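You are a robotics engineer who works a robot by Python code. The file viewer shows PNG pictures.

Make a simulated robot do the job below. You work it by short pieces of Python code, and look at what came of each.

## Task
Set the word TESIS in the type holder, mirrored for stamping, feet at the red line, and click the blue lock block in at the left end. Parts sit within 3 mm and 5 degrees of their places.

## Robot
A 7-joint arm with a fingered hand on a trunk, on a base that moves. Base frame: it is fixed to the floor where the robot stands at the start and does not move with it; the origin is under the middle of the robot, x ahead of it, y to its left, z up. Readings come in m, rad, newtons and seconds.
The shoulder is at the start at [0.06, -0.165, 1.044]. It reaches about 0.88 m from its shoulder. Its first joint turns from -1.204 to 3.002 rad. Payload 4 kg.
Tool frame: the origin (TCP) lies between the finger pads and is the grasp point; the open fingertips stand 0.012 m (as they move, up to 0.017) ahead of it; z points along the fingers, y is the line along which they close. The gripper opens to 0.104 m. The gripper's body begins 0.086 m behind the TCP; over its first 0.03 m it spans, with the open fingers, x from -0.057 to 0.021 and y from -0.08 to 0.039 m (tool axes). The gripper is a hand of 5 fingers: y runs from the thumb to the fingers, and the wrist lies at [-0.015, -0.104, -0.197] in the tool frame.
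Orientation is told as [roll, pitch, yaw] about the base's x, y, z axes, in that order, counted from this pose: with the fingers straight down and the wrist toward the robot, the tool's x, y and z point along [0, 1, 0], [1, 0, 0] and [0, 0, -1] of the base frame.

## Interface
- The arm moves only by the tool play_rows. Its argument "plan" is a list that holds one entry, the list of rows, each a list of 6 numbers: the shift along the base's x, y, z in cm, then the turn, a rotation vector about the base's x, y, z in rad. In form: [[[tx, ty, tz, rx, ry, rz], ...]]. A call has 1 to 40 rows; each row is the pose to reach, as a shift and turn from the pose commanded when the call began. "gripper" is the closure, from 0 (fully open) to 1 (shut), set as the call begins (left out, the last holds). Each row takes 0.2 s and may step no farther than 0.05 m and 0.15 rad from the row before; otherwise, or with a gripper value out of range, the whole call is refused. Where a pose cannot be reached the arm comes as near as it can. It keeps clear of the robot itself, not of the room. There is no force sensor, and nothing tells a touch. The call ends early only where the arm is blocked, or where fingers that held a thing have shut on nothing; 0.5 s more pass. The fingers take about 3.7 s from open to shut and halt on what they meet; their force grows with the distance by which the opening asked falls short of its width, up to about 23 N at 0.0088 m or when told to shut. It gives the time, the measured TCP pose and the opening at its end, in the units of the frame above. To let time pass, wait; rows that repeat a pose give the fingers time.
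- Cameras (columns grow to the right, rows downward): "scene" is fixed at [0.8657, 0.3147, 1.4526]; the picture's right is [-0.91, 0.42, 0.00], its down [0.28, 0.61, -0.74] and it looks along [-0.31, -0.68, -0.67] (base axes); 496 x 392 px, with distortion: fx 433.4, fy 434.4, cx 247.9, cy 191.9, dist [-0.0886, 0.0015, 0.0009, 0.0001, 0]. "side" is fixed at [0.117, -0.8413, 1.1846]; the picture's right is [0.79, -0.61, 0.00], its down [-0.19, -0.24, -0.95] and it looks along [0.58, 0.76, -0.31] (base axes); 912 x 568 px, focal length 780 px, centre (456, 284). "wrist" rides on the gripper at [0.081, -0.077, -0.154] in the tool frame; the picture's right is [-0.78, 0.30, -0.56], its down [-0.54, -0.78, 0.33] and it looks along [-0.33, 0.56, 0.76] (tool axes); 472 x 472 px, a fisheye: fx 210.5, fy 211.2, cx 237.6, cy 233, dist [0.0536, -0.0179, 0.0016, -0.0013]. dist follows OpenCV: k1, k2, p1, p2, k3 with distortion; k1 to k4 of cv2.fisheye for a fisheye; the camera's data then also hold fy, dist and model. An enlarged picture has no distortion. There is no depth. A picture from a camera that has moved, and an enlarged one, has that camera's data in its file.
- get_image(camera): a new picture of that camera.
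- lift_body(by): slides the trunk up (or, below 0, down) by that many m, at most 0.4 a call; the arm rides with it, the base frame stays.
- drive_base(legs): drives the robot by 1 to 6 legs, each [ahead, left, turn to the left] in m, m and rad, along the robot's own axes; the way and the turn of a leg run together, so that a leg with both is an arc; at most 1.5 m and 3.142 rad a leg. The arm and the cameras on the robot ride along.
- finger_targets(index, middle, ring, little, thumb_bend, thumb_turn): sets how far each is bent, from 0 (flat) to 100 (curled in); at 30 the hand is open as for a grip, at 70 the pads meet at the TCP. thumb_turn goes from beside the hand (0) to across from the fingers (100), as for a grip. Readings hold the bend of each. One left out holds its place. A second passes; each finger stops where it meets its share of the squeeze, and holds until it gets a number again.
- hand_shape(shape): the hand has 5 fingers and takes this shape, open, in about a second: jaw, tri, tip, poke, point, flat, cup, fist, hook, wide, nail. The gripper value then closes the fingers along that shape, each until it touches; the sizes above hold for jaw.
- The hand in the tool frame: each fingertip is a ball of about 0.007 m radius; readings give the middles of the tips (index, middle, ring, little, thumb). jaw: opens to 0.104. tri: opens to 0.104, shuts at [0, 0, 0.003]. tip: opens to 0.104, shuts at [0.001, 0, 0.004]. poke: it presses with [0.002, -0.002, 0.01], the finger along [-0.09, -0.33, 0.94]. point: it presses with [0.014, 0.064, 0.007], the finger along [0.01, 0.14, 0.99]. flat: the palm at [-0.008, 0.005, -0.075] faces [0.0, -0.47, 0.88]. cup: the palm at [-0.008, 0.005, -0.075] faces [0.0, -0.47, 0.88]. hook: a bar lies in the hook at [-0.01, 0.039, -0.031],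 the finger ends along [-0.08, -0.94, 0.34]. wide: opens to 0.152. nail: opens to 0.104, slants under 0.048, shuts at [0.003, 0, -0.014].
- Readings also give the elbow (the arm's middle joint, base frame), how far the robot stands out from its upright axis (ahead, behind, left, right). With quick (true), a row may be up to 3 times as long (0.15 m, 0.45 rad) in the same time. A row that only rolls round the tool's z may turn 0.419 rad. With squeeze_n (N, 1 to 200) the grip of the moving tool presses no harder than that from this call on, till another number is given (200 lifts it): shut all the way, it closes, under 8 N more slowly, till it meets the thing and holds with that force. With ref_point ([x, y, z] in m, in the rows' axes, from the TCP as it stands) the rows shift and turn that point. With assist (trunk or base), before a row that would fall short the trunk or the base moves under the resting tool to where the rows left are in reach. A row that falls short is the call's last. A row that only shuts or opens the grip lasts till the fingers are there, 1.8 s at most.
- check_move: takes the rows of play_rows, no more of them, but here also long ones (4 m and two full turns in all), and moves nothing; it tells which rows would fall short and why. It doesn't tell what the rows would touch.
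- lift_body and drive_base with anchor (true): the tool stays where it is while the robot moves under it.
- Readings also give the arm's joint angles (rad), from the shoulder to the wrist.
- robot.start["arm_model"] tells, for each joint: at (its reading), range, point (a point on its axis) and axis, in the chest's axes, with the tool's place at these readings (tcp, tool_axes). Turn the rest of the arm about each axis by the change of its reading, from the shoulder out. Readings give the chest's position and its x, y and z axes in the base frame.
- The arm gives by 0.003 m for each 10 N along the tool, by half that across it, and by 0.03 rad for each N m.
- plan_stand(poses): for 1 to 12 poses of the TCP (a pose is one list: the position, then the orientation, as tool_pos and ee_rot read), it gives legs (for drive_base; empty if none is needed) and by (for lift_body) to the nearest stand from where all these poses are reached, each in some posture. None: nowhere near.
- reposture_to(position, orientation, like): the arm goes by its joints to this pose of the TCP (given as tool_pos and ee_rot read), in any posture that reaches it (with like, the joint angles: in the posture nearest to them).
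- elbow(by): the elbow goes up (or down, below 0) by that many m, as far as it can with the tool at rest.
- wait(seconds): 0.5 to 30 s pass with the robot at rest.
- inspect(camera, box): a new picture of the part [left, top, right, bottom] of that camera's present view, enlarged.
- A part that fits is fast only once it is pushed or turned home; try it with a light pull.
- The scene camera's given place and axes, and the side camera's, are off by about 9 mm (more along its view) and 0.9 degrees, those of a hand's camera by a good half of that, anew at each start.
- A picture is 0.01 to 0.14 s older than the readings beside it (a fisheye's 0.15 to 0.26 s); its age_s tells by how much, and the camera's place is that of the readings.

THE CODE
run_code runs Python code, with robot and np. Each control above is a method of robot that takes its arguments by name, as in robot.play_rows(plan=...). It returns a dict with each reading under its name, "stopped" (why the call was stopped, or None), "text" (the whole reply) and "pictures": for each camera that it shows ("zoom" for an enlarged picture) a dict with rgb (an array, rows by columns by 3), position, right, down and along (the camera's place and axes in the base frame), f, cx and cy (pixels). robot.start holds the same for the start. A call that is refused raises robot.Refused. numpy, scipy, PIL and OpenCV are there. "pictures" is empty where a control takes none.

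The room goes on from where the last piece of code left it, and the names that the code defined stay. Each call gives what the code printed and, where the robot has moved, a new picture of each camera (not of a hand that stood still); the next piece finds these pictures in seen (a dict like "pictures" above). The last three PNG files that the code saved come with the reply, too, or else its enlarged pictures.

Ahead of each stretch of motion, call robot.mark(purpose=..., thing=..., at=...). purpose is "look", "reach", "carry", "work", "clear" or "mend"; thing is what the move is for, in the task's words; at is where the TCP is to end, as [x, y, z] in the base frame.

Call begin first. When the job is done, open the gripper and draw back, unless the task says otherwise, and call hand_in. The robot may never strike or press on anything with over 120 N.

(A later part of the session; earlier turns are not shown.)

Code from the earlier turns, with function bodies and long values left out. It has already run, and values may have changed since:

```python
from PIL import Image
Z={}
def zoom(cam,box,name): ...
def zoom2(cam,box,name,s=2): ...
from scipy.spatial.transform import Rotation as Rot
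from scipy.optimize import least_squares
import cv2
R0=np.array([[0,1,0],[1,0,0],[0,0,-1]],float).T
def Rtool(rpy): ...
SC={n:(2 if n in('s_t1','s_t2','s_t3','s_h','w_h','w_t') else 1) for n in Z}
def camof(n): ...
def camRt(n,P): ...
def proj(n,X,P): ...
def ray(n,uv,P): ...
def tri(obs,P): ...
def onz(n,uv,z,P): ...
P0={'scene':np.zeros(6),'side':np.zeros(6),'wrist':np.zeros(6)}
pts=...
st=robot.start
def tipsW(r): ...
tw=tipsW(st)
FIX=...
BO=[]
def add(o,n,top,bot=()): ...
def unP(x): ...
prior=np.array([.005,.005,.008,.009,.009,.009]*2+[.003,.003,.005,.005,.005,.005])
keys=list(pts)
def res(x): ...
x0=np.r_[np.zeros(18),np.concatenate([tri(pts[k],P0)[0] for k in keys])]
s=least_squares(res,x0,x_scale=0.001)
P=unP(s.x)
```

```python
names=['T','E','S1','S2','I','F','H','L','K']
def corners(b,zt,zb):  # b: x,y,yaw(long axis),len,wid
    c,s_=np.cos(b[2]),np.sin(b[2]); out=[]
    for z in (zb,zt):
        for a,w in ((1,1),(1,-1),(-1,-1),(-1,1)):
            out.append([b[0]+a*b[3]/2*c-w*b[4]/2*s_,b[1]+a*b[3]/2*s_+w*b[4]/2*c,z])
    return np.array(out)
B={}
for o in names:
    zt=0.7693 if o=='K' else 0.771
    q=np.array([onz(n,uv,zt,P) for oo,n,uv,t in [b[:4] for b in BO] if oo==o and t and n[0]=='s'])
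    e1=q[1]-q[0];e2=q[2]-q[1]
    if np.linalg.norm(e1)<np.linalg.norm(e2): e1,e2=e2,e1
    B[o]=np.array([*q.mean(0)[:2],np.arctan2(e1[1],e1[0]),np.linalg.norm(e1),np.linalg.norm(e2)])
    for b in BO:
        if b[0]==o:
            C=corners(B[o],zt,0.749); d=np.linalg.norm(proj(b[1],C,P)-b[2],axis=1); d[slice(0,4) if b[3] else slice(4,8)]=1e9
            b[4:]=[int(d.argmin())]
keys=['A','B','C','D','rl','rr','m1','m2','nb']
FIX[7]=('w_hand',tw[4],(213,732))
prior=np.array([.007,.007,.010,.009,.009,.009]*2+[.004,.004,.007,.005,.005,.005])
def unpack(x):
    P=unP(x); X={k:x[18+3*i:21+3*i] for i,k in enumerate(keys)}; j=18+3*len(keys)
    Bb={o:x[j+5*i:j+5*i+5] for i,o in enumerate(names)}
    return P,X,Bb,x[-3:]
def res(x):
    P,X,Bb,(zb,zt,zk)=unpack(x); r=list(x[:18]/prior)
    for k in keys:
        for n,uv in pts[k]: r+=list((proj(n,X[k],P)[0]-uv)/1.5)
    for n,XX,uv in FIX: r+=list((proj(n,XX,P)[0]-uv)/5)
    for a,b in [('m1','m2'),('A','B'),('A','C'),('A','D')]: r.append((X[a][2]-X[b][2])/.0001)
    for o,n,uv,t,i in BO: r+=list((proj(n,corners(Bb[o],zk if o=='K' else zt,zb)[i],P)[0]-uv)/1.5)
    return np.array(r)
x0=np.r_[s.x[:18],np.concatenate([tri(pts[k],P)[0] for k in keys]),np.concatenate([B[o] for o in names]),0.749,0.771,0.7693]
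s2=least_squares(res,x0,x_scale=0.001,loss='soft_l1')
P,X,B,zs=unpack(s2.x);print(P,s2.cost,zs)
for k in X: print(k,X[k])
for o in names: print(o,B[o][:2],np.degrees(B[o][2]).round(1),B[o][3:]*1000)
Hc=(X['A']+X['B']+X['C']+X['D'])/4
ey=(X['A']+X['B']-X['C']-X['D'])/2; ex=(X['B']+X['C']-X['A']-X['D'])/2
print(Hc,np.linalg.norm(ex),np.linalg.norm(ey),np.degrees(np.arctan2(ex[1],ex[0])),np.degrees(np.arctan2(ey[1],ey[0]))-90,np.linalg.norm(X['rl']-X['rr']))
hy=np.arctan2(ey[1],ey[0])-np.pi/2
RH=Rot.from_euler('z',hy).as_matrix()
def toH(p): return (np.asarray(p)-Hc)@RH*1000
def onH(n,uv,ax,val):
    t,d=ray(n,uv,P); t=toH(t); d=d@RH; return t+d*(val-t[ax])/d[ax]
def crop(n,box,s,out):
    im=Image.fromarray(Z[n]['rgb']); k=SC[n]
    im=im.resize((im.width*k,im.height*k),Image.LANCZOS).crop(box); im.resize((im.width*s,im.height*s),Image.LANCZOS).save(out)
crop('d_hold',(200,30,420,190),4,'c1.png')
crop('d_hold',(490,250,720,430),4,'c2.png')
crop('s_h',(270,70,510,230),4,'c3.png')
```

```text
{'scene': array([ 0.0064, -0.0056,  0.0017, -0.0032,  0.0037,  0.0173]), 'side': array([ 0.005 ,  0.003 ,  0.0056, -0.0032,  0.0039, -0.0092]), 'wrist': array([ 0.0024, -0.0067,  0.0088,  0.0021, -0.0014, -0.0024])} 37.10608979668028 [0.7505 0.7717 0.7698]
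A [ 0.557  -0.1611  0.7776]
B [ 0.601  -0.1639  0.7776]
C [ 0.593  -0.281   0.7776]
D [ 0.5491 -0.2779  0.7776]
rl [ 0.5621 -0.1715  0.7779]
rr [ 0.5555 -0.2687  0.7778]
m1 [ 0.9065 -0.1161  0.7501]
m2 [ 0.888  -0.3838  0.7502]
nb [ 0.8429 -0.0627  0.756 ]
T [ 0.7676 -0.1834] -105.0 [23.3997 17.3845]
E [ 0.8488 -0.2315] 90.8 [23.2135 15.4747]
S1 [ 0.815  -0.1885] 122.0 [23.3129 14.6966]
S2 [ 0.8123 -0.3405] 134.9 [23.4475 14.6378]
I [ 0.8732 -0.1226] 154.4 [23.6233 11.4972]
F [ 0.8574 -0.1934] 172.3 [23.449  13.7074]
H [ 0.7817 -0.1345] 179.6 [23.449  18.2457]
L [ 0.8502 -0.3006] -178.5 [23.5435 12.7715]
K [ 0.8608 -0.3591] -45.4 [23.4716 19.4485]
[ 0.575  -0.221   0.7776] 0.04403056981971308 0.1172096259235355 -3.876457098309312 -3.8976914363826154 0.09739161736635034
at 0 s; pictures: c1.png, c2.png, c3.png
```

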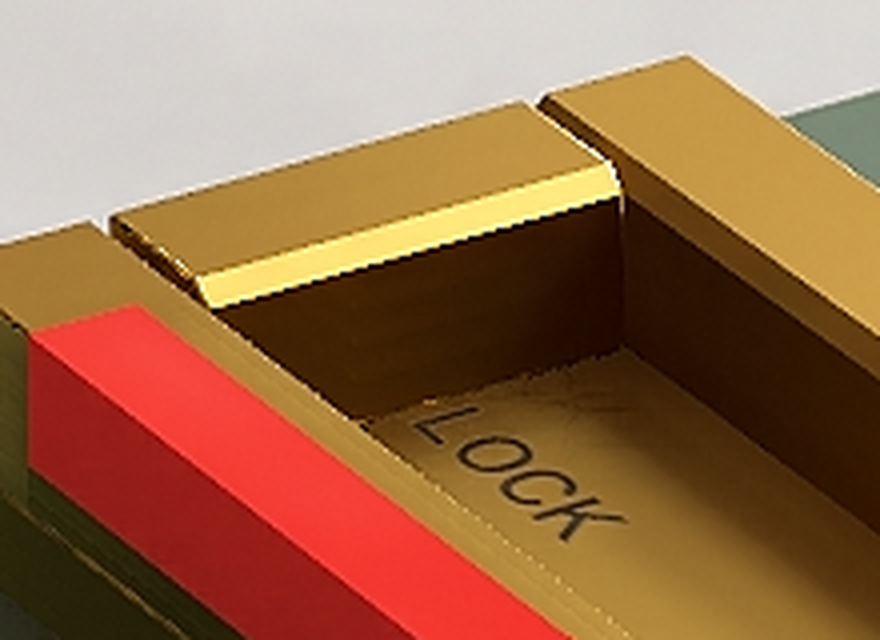

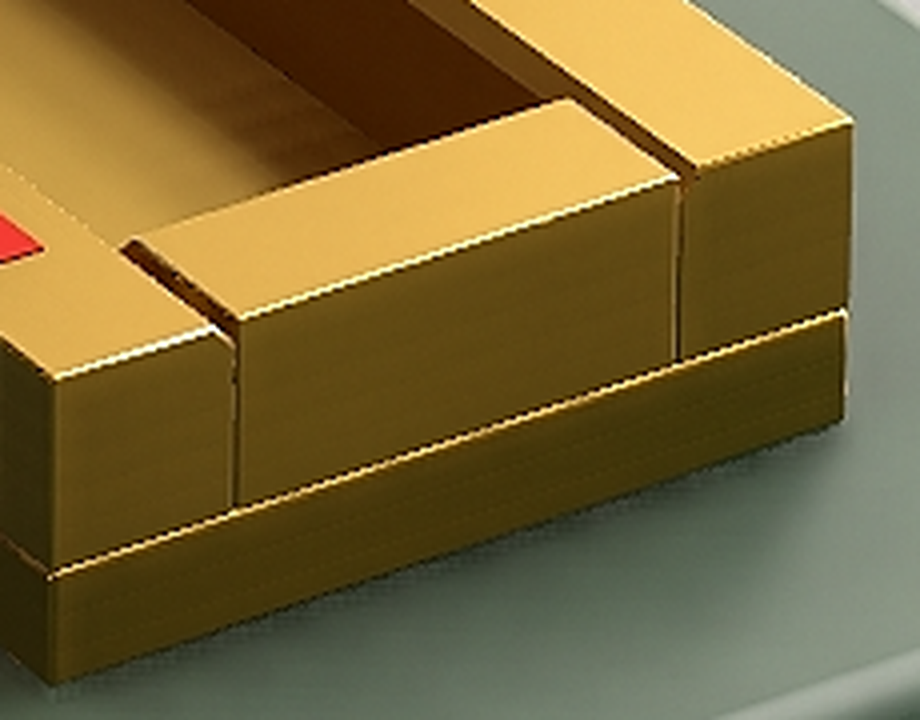

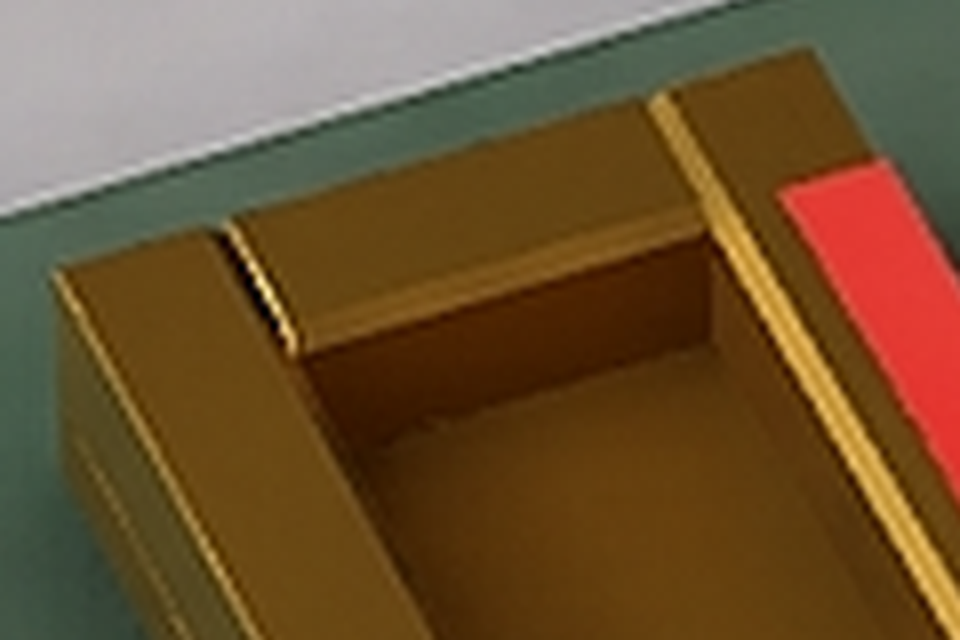

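```python
c2=lambda u,v:(490+u/4,250+v/4); c1=lambda u,v:(200+u/4,30+v/4); c3=lambda u,v:(270+u/4,70+v/4)
for uv in [(55,378),(52,576),(50,684),(235,512),(679,361),(846,313),(851,122),(698,168),(684,188),(213,327),(235,345)]:
    print(uv,onH('d_hold',c2(*uv),1,-58.6))
for uv in [(623,348),(622,195)]: print(uv,onH('d_hold',c1(*uv),0,12.2))
for uv in [(712,343),(712,230)]: print(uv,onH('s_h',c3(*uv),0,-12.2))
print(sum(B[o][4] for o in ['T','E','S1','I','S2','K']))
crop('d_tray2',(510,230,710,400),4,'c1.png')
crop('s_t1',(170,195,400,405),4,'c2.png')
print(robot.plan_stand(poses=[[0.575,-0.22,0.79,0,0,-0.07],[0.7676,-0.183,0.77,0,0,np.radians(75)],[0.849,-0.2315,0.77,0,0,np.radians(-89)],[0.815,-0.188,0.77,0,0,np.radians(-58)],[0.812,-0.34,0.77,0,0,np.radians(-45)],[0.873,-0.1226,0.77,0,0,np.radians(-25)],[0.861,-0.359,0.77,0,0,np.radians(-45)]])['text'])
```

```text
(55, 378) [-21.774  -58.6      0.1669]
(52, 576) [-21.8515 -58.6     -9.8605]
(50, 684) [-21.9135 -58.6    -15.3562]
(235, 512) [-11.9657 -58.6     -9.6833]
(679, 361) [ 12.564  -58.6     -9.4671]
(846, 313) [ 22.0067 -58.6     -9.8463]
(851, 122) [ 22.0373 -58.6      0.0715]
(698, 168) [ 13.4157 -58.6      0.2566]
(684, 188) [ 12.6496 -58.6     -0.5456]
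(213, 327) [-13.2761 -58.6      0.1579]
(235, 345) [-12.0697 -58.6     -1.1248]
(623, 348) [12.2    48.9417 -9.7771]
(622, 195) [12.2    48.9849 -1.2051]
(712, 343) [-12.2    -48.8262  -9.9732]
(712, 230) [-12.2    -48.9706  -1.2729]
0.09313926797437443
legs: [[0.3, 0.15, 0.0]]
by: 0.0
at 0 s; pictures: scene, wrist, side, c1.png, c2.png
```

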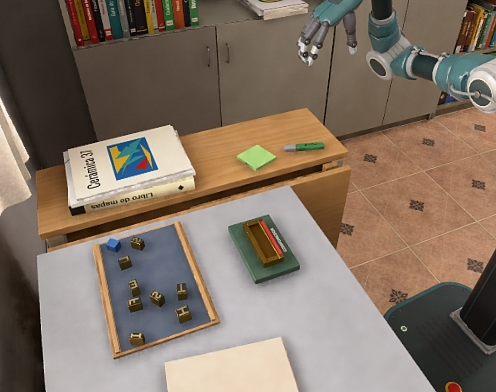

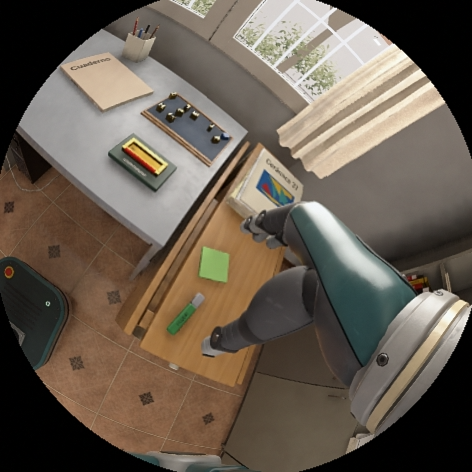

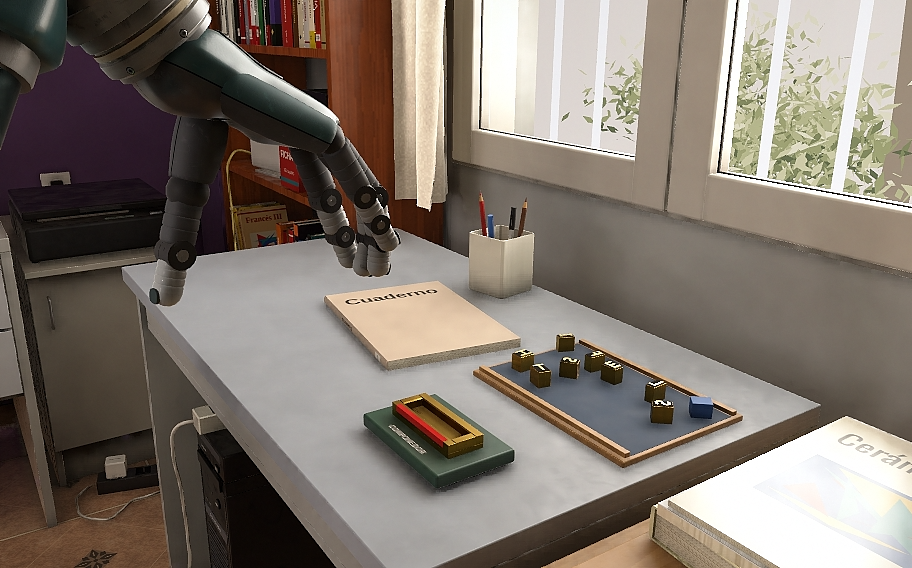

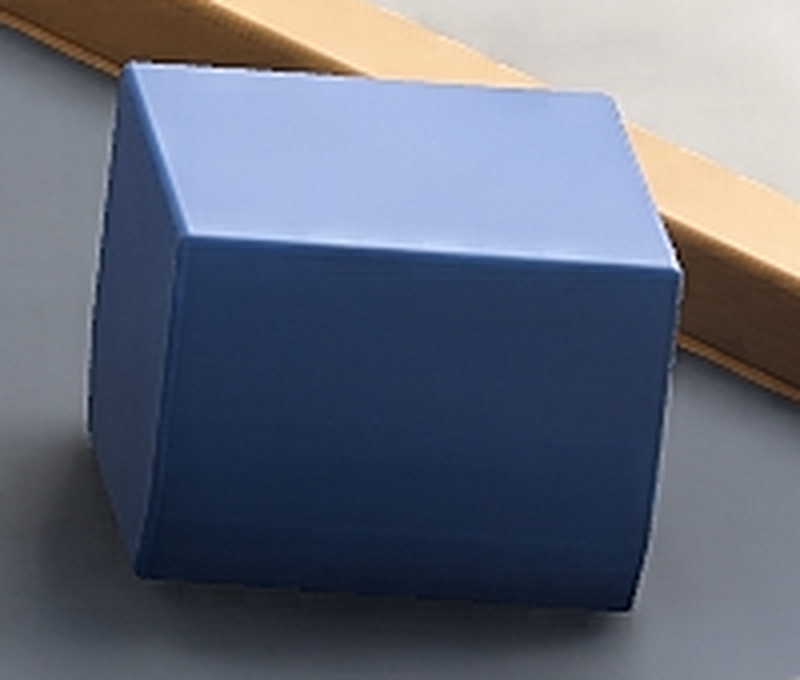

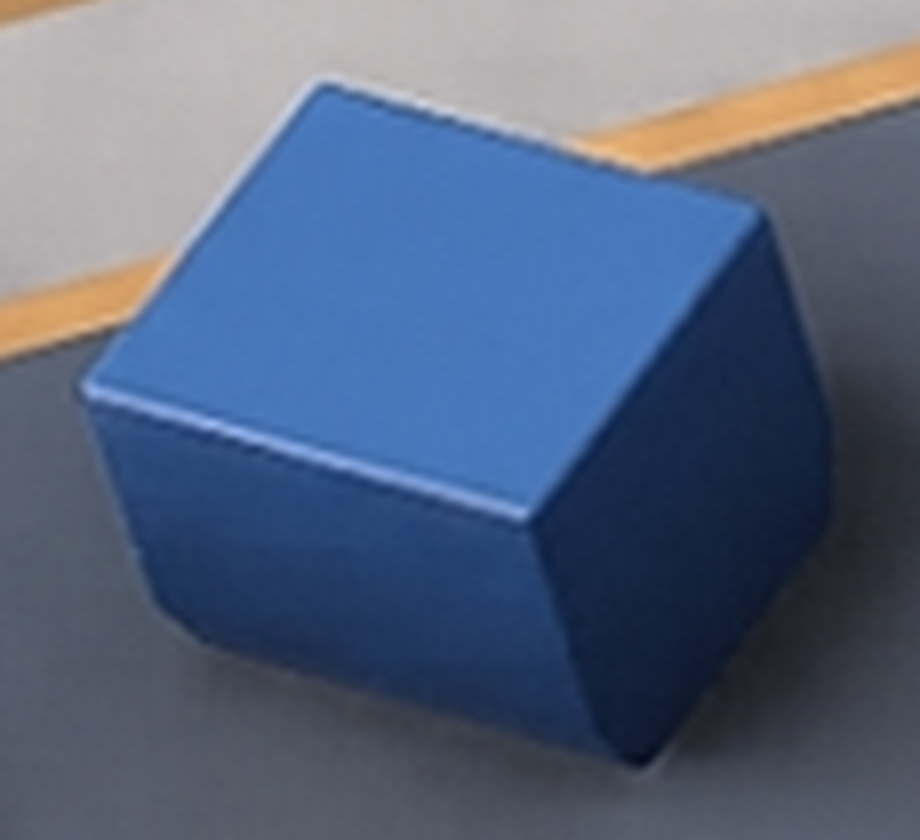

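```python
def Zm(cam,box,name,s=None):
    s=s or (1 if cam=='side' else 2)
    r=robot.inspect(camera=cam,box=[int(round(b)) for b in box]); p=r['pictures']['zoom']; Z[name]=p; SC[name]=s
    im=Image.fromarray(p['rgb']); im.resize((im.width*s,im.height*s),Image.LANCZOS).save(name+'.png'); return p
Zm('scene',[256,160,496,392],'s_base')
Zm('wrist',[0,140,200,380],'w_base')
Zm('side',[0,240,520,568],'d_base')
for n in ['s_base','w_base','d_base']: print({k:v for k,v in Z[n].items() if k in('f','cx','cy')})
```

```text
{'f': 691.1, 'cx': 62.8, 'cy': 52.5}
{'f': 110.1, 'cx': 235.8, 'cy': 235.8}
{'f': 1351.2, 'cx': 789.7, 'cy': 76.2}
at 0 s; pictures: s_base.png, w_base.png, d_base.png
```

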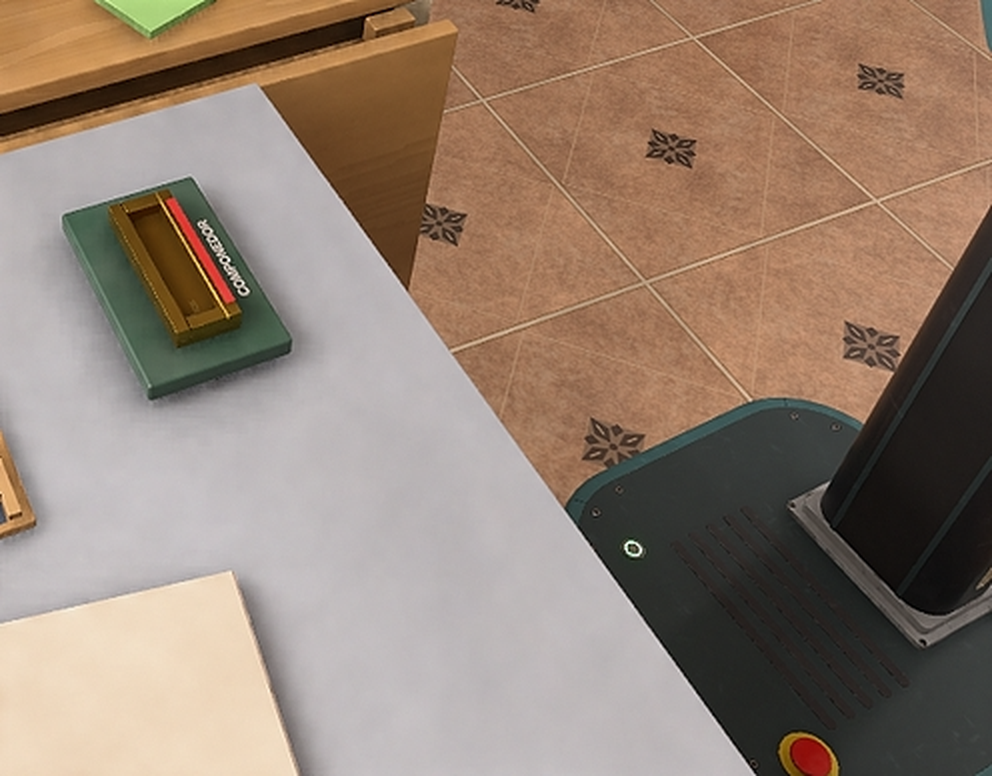

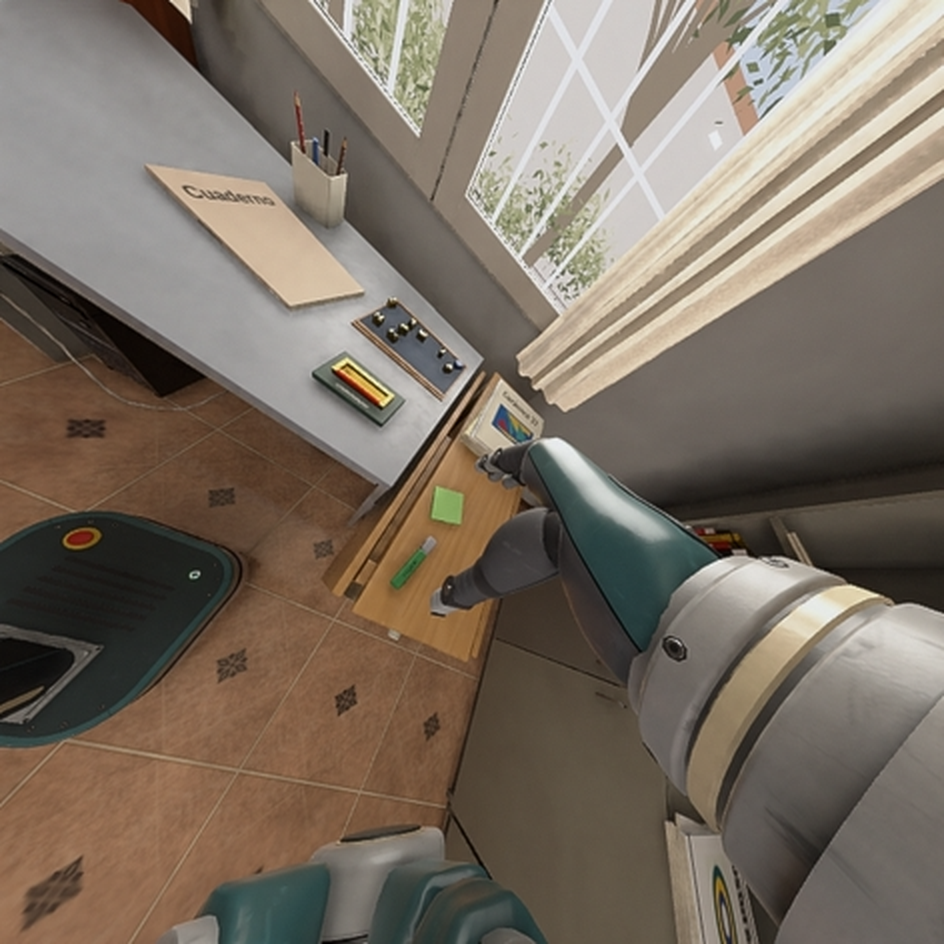

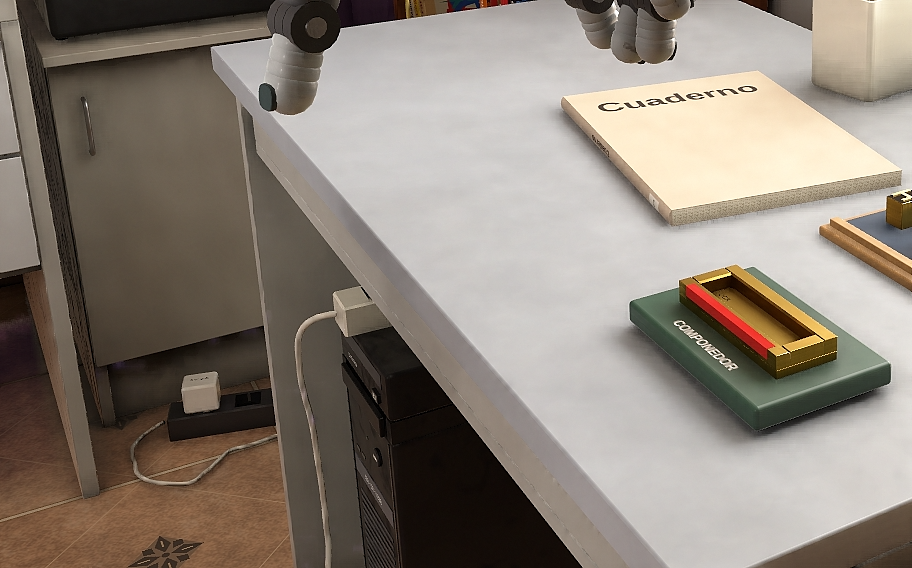

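```python
print('desk corner',onz('s_base',(259,85),0.744,P),onz('s_base',(757,774),0.744,P),onz('d_base',(211,47),0.744,P))
for uv in [(160,397),(207,377),(160,410),(185,410),(222,392),(75,361),(349,524),(110,392)]: print(uv,onz('w_base',uv,0,P))
print('base light',tri([('s_base',(633,549)),('w_base',(195,574))],P),'stop',tri([('s_base',(808,757)),('w_base',(81,537))],P))
print('col',tri([('s_base',(788,503)),('w_base',(41,727))],P),tri([('s_base',(922,648)),('w_base',(102,643))],P))
AM=st['arm_model']; qa=np.array(AM['at']); rng=np.array(AM['range']); pt=np.array(AM['point']); ax=np.array(AM['axis']); ax/=np.linalg.norm(ax,axis=1)[:,None]
def FK(q,full=False):
    R=np.eye(3);t=np.zeros(3);J=[];A=[]
    for i in range(7):
        J.append(R@pt[i]+t);A.append(R@ax[i])
        Ri=Rot.from_rotvec(ax[i]*(q[i]-qa[i])).as_matrix()
        t=R@(pt[i]-Ri@pt[i])+t; R=R@Ri
    o=(R@np.array(AM['tcp'])+t,R@np.array(AM['tool_axes']).T)
    return o+(np.array(J),np.array(A)) if full else o
def IK(p,R,q0,it=60):
    q=np.clip(np.array(q0,float),rng[:,0]+.01,rng[:,1]-.01);mid=rng.mean(1);half=(rng[:,1]-rng[:,0])/2
    for k in range(it):
        pp,RR,J,A=FK(q,True)
        e=np.r_[p-pp,0.3*Rot.from_matrix(R@RR.T).as_rotvec()]
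        Jm=np.vstack([np.cross(A,pp-J).T,0.3*A.T])
        Ji=Jm.T@np.linalg.inv(Jm@Jm.T+1e-4*np.eye(6))
        dq=Ji@e+(np.eye(7)-Ji@Jm)@(-0.15*((q-mid)/half)**7)*(k<it-8)
        q=np.clip(q+dq*min(1,0.3/ (np.abs(dq).max()+1e-9)),rng[:,0],rng[:,1])
    return q,np.linalg.norm(e),np.minimum(q-rng[:,0],rng[:,1]-q).min()
G={'H':(0.575,-0.22,0.79,-4),'T':(0.7676,-0.183,0.77,75),'E':(0.849,-0.2315,0.77,-89),'S1':(0.815,-0.188,0.77,-58),'S2':(0.812,-0.34,0.77,-45),'I':(0.873,-0.1226,0.77,-25),'K':(0.861,-0.359,0.77,-45)}
import itertools,time
t0=time.time()
for bx,by,bz in itertools.product([0.2,0.28],[-0.1,0,0.1],[1.044,1.2,1.3]):
    c=np.array([bx,by,bz]); out=[]
    qh=IK(np.array(G['H'][:3])-c,Rtool([0,0,0]),qa)[0]
    for k,g in G.items():
        q,e,m=IK(np.array(g[:3])-c,Rtool([0,0,np.radians(g[3])]),qh,40); out.append(f"{k}:{'%.2f/%.1f'%(m,q[3]) if e<1e-3 else 'X%.0f'%(e*1000)}")
    print(bx,by,bz,' '.join(out))
print(time.time()-t0)
```

```text
desk corner [ 0.4189 -0.3766  0.744 ] [0.4561 0.1862 0.744 ] [0.4875 0.6797 0.744 ]
(160, 397) [0.5649 0.4461 0.    ]
(207, 377) [0.7276 0.4287 0.    ]
(160, 410) [0.5228 0.4094 0.    ]
(185, 410) [0.565  0.3678 0.    ]
(222, 392) [0.703  0.3539 0.    ]
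(75, 361) [0.5403 0.657  0.    ]
(349, 524) [ 0.4487 -0.372   0.    ]
(110, 392) [0.501  0.5307 0.    ]
base light (array([ 0.1292, -0.1121,  0.2483]), [1.07, 1.07]) stop (array([0.1314, 0.1074, 0.2553]), [0.13, 0.13])
col (array([-0.1587, -0.1033,  0.1522]), [40.8, 40.8]) (array([-0.1221,  0.0147,  0.069 ]), [52.58, 52.58])
0.2 -0.1 1.044 H:X41 T:X9 E:X220 S1:X170 S2:0.02/1.7 I:X219 K:X29
0.2 -0.1 1.2 H:0.20/2.3 T:0.92/1.3 E:0.27/0.7 S1:0.35/1.2 S2:0.55/1.4 I:0.42/1.1 K:0.66/1.2
0.2 -0.1 1.3 H:0.47/2.0 T:0.84/1.0 E:X15 S1:0.29/0.9 S2:0.53/1.2 I:0.29/0.7 K:0.53/0.9
0.2 0 1.044 H:X24 T:0.62/1.5 E:X21 S1:0.06/1.6 S2:0.39/1.6 I:0.41/1.4 K:0.48/1.4
0.2 0 1.2 H:0.21/2.3 T:0.76/1.2 E:0.35/0.8 S1:0.43/1.3 S2:0.68/1.4 I:0.51/1.2 K:0.74/1.1
0.2 0 1.3 H:0.49/2.0 T:0.87/0.9 E:X2 S1:0.34/1.0 S2:0.56/1.1 I:0.38/0.9 K:0.59/0.7
0.2 0.1 1.044 H:0.10/2.4 T:0.52/1.3 E:0.05/1.1 S1:0.18/1.6 S2:0.55/1.4 I:0.50/1.5 K:0.63/1.2
0.2 0.1 1.2 H:0.34/2.2 T:0.62/1.0 E:0.45/0.8 S1:0.49/1.3 S2:0.79/1.2 I:0.58/1.2 K:0.80/0.9
0.2 0.1 1.3 H:0.60/1.9 T:0.61/0.6 E:X6 S1:0.38/1.0 S2:0.64/0.9 I:0.44/0.9 K:0.26/0.3
0.28 -0.1 1.044 H:X163 T:0.64/1.9 E:0.11/1.5 S1:0.14/1.8 S2:0.24/2.0 I:0.25/1.7 K:0.31/1.8
0.28 -0.1 1.2 H:0.03/2.5 T:0.86/1.7 E:0.17/1.2 S1:0.27/1.6 S2:0.51/1.8 I:0.38/1.5 K:0.56/1.6
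0.28 -0.1 1.3 H:0.33/2.2 T:0.97/1.4 E:0.19/0.9 S1:0.29/1.3 S2:0.45/1.5 I:0.33/1.2 K:0.47/1.3
0.28 0 1.044 H:X146 T:0.65/1.8 E:X41 S1:X12 S2:0.32/1.9 I:0.25/1.8 K:0.38/1.7
0.28 0 1.2 H:0.05/2.5 T:0.72/1.6 E:0.23/1.3 S1:0.33/1.7 S2:0.54/1.7 I:0.42/1.6 K:0.58/1.5
0.28 0 1.3 H:0.35/2.2 T:0.86/1.3 E:0.23/1.0 S1:0.32/1.4 S2:0.45/1.4 I:0.36/1.3 K:0.48/1.2
0.28 0.1 1.044 H:X35 T:0.59/1.6 E:X47 S1:0.05/1.9 S2:0.48/1.8 I:0.37/1.8 K:0.53/1.5
0.28 0.1 1.2 H:0.19/2.3 T:0.61/1.4 E:0.30/1.3 S1:0.38/1.7 S2:0.62/1.5 I:0.47/1.6 K:0.67/1.3
0.28 0.1 1.3 H:0.47/2.0 T:0.70/1.1 E:0.26/1.0 S1:0.33/1.4 S2:0.51/1.3 I:0.39/1.3 K:0.58/1.0
2.4564647674560547
at 0 s; pictures: none, as the robot has not moved
```

```python
robot.mark(purpose='reach',thing='letter T',at=[0.7676,-0.1834,0.772])
r=robot.lift_body(by=0.18); print(r['stopped'])
r=robot.drive_base(legs=[[0.21,0.08,0]]); print(r['stopped'])
r=robot.hand_shape(shape='tip'); print(r['text'])
```

```text
None
None
t: 5.9
tool_pos: [0.5123, -0.3434, 1.2236]
ee_rot: [0.002, 0.001, 0.003]
finger_gap: 0.1033
shape: tip
bend: [31.0, 92.0, 93.0, 93.0, 30.0, 97.0]
fingertips: [[0.001, 0.058, 0.0023], [-0.0094, -0.0035, -0.0465], [-0.0251, -0.0079, -0.0515], [-0.0371, -0.0087, -0.0558], [-0.0006, -0.0586, 0.0018]]
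joint angles: [-0.166, 1.283, 1.225, 2.101, 1.592, -2.009, 0.283]
elbow: [0.2644, -0.4176, 1.1443]
trunk travel left (down, up): [-0.718, 0.192]
robot x, y, heading: [0.2064, 0.0775, 0.006]
stands out: [0.371, 0.24, 0.24, 0.564]
chest position: [0.2074, 0.0765, 1.2229]
chest axes: [[1.0, 0.0038, -0.0006], [-0.0038, 1.0, 0.0041], [0.0006, -0.004, 1.0]]
at 6 s; pictures: scene, wrist, side
```

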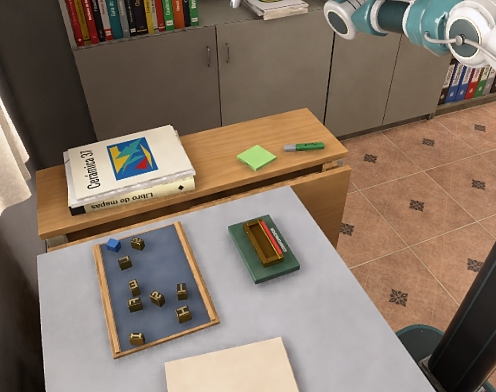

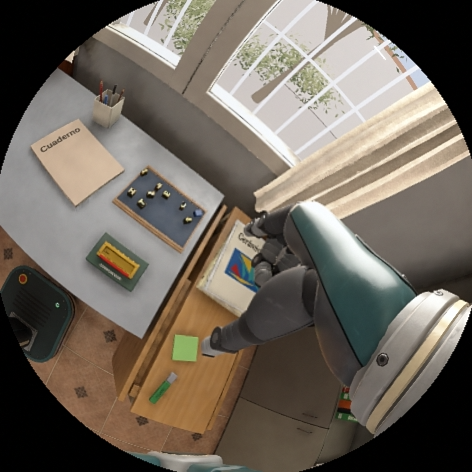

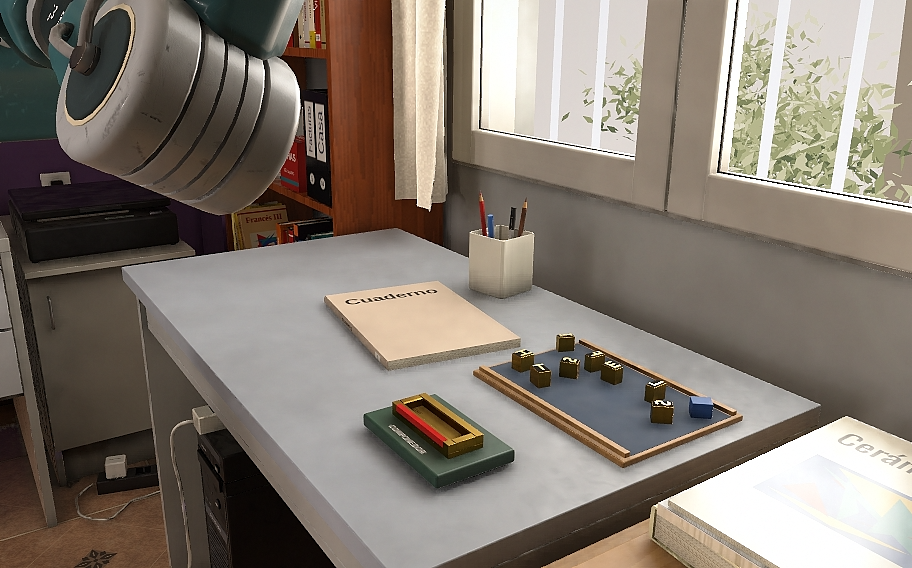

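```python
CMD={'p':np.array(r['tool_pos']),'R':Rtool(r['ee_rot'])}
LOG=[]
def rows_for(poses):
    return [[*((p-CMD['p'])*100),*Rot.from_matrix(R@CMD['R'].T).as_rotvec()] for p,R in poses]
def Ry(yaw,roll=0,pitch=0): return Rtool(np.radians([roll,pitch,yaw]))
def path(p1,R1,via=(),vmax=0.042,wmax=0.13,nmin=2,rot=(0,1)):
    # Bezier through control points, eased in and out
    cp=np.array([CMD['p'],*via,p1],float); from scipy.special import comb
    u=np.linspace(0,1,401); n=len(cp)-1
    Pp=sum(comb(n,i)*((1-u)**(n-i)*u**i)[:,None]*cp[i] for i in range(n+1))
    rv=Rot.from_matrix(R1@CMD['R'].T).as_rotvec()
    w=np.clip((u-rot[0])/(rot[1]-rot[0]),0,1)
    if rot!=(0,1): w=0.5*w+0.5*w*w*(3-2*w)
    ds=np.maximum(np.linalg.norm(np.diff(Pp,axis=0),axis=1)/vmax,np.diff(w)*np.linalg.norm(rv)/wmax)+1e-9
    S=np.r_[0,np.cumsum(ds)]
    N=max(nmin,int(np.ceil(S[-1]/0.75)))
    t=np.arange(1,N+1)/N; a=0.25
    e=np.where(t<a,t*t/(2*a*(1-a)),np.where(t>1-a,1-(1-t)**2/(2*a*(1-a)),(t-a/2)/(1-a)))
    uu=np.interp(e*S[-1],S,u)
    return [(np.array([np.interp(x,u,Pp[:,k]) for k in range(3)]),Rot.from_rotvec(rv*np.interp(x,u,w)).as_matrix()@CMD['R']) for x in uu]
def show(r):
    print('stopped',r['stopped'],'| pos',r['tool_pos'],'err mm',(np.array(r['tool_pos'])-CMD['p'])*1000,'rot',np.degrees(r['ee_rot']).round(2),'gap',r['finger_gap'],'tips',r['fingertips'][0],r['fingertips'][4],'q',r['joint angles'])
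def play(poses,**kw):
    global last
    r=robot.play_rows(plan=[[[float(v) for v in row] for row in rows_for(poses)]],**kw)
    CMD['p'],CMD['R']=poses[-1][0].copy(),poses[-1][1].copy()
    last=r; LOG.append((CMD['p'].copy(),CMD['R'].copy(),{k:v for k,v in r.items() if k!='pictures'})); show(r)
    if r['stopped']: print(r['text'])
    return r
def chk(poses): print(robot.check_move(plan=[[[float(v) for v in row] for row in rows_for(poses)]])['text'])
def gv(w): return 1-w/0.104
ps=path(np.array([0.7676,-0.1834,0.797]),Ry(75),via=[[0.7676,-0.1834,1.0]])
print(len(ps)); c=robot.check_move(plan=[[[float(v) for v in row] for row in rows_for(ps)]]); print(c['text'],c.keys())
```

```text
18
would fall short: row 14, 15, 16, 17, 18 (row 14: joint 1, 5 at its end (1 is at the shoulder); short by 0.02 m and 0.052 rad; another posture of the arm reaches the last pose; with assist the robot looks for a place from which the rows are in reach)
fingertips at the last pose, as now bent (base frame): [[0.781, -0.125, 0.795], [0.774, -0.187, 0.844], [0.789, -0.195, 0.851], [0.8, -0.2, 0.854], [0.751, -0.238, 0.796]] dict_keys(['stopped', 'text', 'would fall short', 'fingertips at the last pose, as now bent (base frame)', 'pictures'])
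at 6 s; pictures: scene, wrist, side
```

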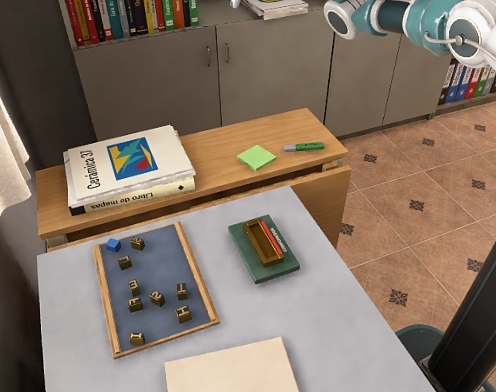

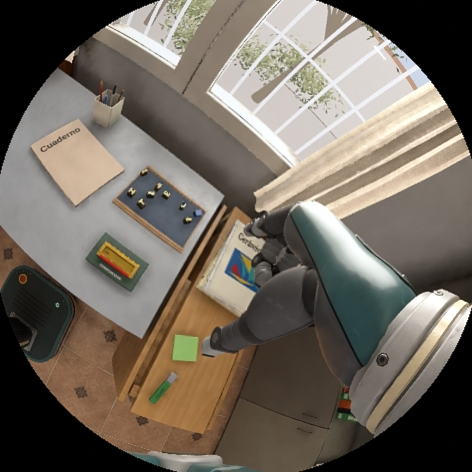

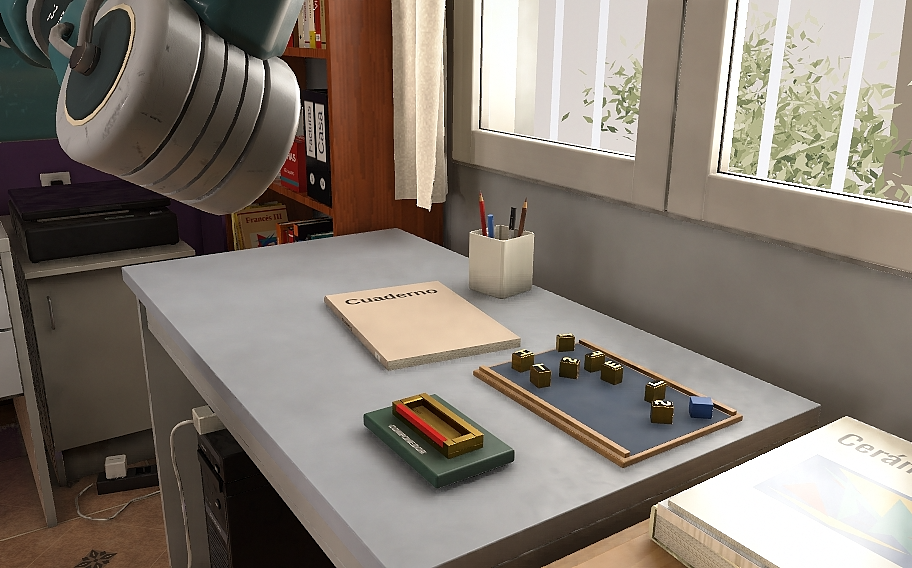

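```python
ch=np.array([0.2074,0.0765,1.2229])
qh=IK(np.array(G['H'][:3])-ch,Rtool([0,0,0]),qa)[0]
for k,g in G.items():
    q,e,m=IK(np.array(g[:3])-ch,Ry(g[3]),qh,60); print(k,q,round(e,4),round(m,2),FK(q,True)[2][3]+ch)
pT=np.array([0.7676,-0.1834,0.797])
for via,rot in [([[0.7676,-0.1834,1.0]],(0.5,1)),([[0.66,-0.25,0.86]],(0,1)),([[0.66,-0.25,0.86]],(0.35,1)),([[0.72,-0.21,0.9]],(0.35,1))]:
    ps=path(pT,Ry(75),via=via,rot=rot); print(len(ps),via,rot); chk(ps)
    q=qa
    for p,R in ps: q=IK(p-ch,R,q,12)[0]
    print(q)
```

```text
H [-0.4282  0.3814  0.2862  2.174   0.4322 -1.1587  0.0703] 0.0 0.34 [ 0.1542 -0.2172  0.9308]
T [ 0.6009  0.657  -0.4926  1.0734  1.4336 -1.3255 -1.3791] 0.0 0.68 [ 0.4369 -0.2853  1.0075]
E [ 0.7585 -0.0079  0.196   0.8109 -0.7767 -1.47    1.4541] 0.0 0.39 [ 0.515  -0.0864  0.9904]
S1 [ 0.4382  0.0546 -0.0058  1.3268 -0.4838 -1.4085  0.9962] 0.0 0.46 [ 0.4291 -0.1039  0.9248]
S2 [ 0.4307  0.3067  0.1709  1.2358 -0.1294 -1.1651  0.5729] 0.0 0.71 [ 0.4198 -0.1913  0.9387]
I [ 0.529   0.1337 -0.1838  1.2051 -0.1421 -1.1647  0.6096] 0.0 0.54 [ 0.4542 -0.1271  0.9424]
K [ 0.627   0.3325  0.126   0.9258 -0.1406 -1.0423  0.5759] 0.0 0.73 [ 0.4711 -0.1986  0.9762]
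24 [[0.7676, -0.1834, 1.0]] (0.5, 1)
would fall short: row 18, 19, 20, 21, 22, 23, 24 (row 18: joint 1, 5 at its end (1 is at the shoulder); short by 0.012 m and 0.087 rad; another posture of the arm reaches the last pose; with assist the robot looks for a place from which the rows are in reach)
fingertips at the last pose, as now bent (base frame): [[0.781, -0.125, 0.795], [0.774, -0.187, 0.844], [0.789, -0.195, 0.851], [0.8, -0.2, 0.854], [0.751, -0.238, 0.796]]
[-1.1519  2.3119  0.6144  1.3051  2.8623 -0.6606 -1.807 ]
18 [[0.66, -0.25, 0.86]] (0, 1)
every row is in reach
fingertips at the last pose, as now bent (base frame): [[0.781, -0.125, 0.795], [0.774, -0.187, 0.844], [0.789, -0.195, 0.851], [0.8, -0.2, 0.854], [0.751, -0.238, 0.796]]
[ 0.6475  0.7367 -0.5992  1.1444  1.5289 -1.301  -1.3144]
22 [[0.66, -0.25, 0.86]] (0.35, 1)
every row is in reach
fingertips at the last pose, as now bent (base frame): [[0.781, -0.125, 0.795], [0.774, -0.187, 0.844], [0.789, -0.195, 0.851], [0.8, -0.2, 0.854], [0.751, -0.238, 0.796]]
[ 0.6415  0.7299 -0.5819  1.1444  1.5161 -1.3096 -1.3149]
22 [[0.72, -0.21, 0.9]] (0.35, 1)
would fall short: row 16, 17, 18, 19, 20, 21, 22 (row 16: joint 1, 5 at its end (1 is at the shoulder); short by 0.006 m and 0.035 rad; another posture of the arm reaches the last pose; with assist the robot looks for a place from which the rows are in reach)
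fingertips at the last pose, as now bent (base frame): [[0.781, -0.125, 0.795], [0.774, -0.187, 0.844], [0.789, -0.195, 0.851], [0.8, -0.2, 0.854], [0.751, -0.238, 0.796]]
[-1.1519  2.3119  0.6144  1.3051  2.8623 -0.6606 -1.8069]
at 6 s; pictures: scene, wrist, side
```

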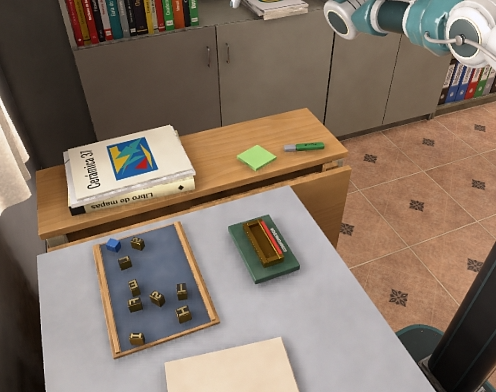

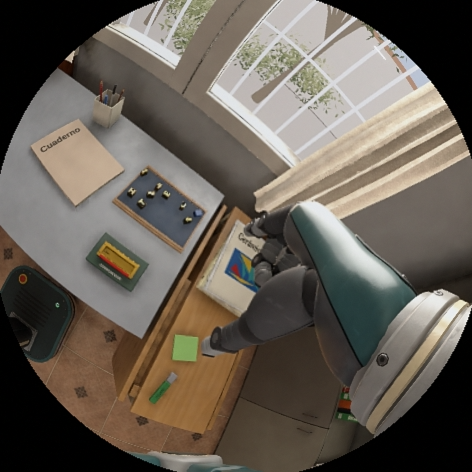

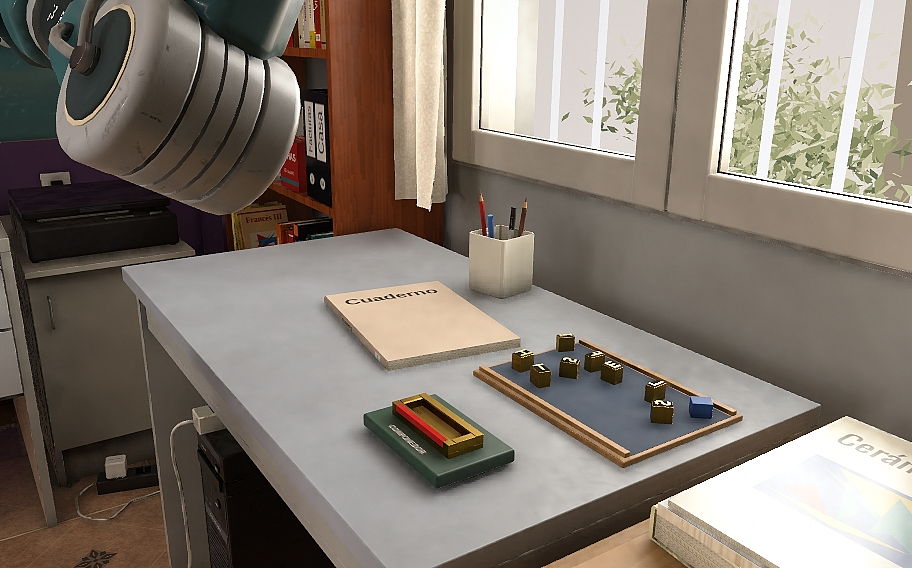

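```python
ps=path(np.array([0.7676,-0.1834,0.798]),Ry(75),via=[[0.65,-0.255,0.86]]); chk(ps)
r=play(ps,gripper=gv(0.036))
def fullpx(cam,X):
    p=(last['pictures'] or seen)[cam] ; c=P[cam]
    R=np.array([p['right'],p['down'],p['along']]).T; t=np.array(p['position'])+R@c[:3]; R=R@Rot.from_rotvec(c[3:]).as_matrix()
    q=((np.asarray(X)-t)@R).reshape(1,1,3)
    if cam=='side': return np.array([780*q[0,0,0]/q[0,0,2]+456,780*q[0,0,1]/q[0,0,2]+284])
    if cam=='scene': return cv2.projectPoints(q,np.zeros(3),np.zeros(3),np.array([[433.4,0,247.9],[0,434.4,191.9],[0,0,1]]),np.array([-0.0886,0.0015,0.0009,0.0001,0]))[0].ravel()
    return cv2.fisheye.projectPoints(q,np.zeros(3),np.zeros(3),np.array([[210.5,0,237.6],[0,211.2,233],[0,0,1]]),np.array([0.0536,-0.0179,0.0016,-0.0013]))[0].ravel()
ST={}
def look(tag,X,ww=50,k=1,cams='sdw'):
    ST[tag]={kk:v for kk,v in last.items() if kk!='pictures'}; ST[tag]['cmd']=(CMD['p'].copy(),CMD['R'].copy())
    if 's' in cams: u,v=fullpx('scene',X); Zm('scene',[u-41*k,v-32*k,u+41*k,v+32*k],'s_'+tag)
    if 'd' in cams: u,v=fullpx('side',X); Zm('side',[u-76*k,v-47*k,u+76*k,v+47*k],'d_'+tag)
    if 'w' in cams: u,v=fullpx('wrist',X); Zm('wrist',[u-ww,v-ww,u+ww,v+ww],'w_'+tag)
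look('T0',[0.7676,-0.1834,0.785],ww=70)
```

```text
every row is in reach
fingertips at the last pose, as now bent (base frame): [[0.781, -0.125, 0.796], [0.774, -0.187, 0.845], [0.789, -0.195, 0.852], [0.8, -0.2, 0.855], [0.751, -0.238, 0.797]]
stopped None | pos [0.7659, -0.1812, 0.7987] err mm [-1.7  2.2  0.7] rot [ 0.11 -0.17 74.94] gap 0.0371 tips [-0.0001, 0.0252, 0.004] [0.0003, -0.0261, 0.0029] q [0.59, 0.7, -0.466, 1.19, 1.431, -1.365, -1.292]
at 11 s; pictures: scene, wrist, side, s_T0.png, d_T0.png, w_T0.png
```

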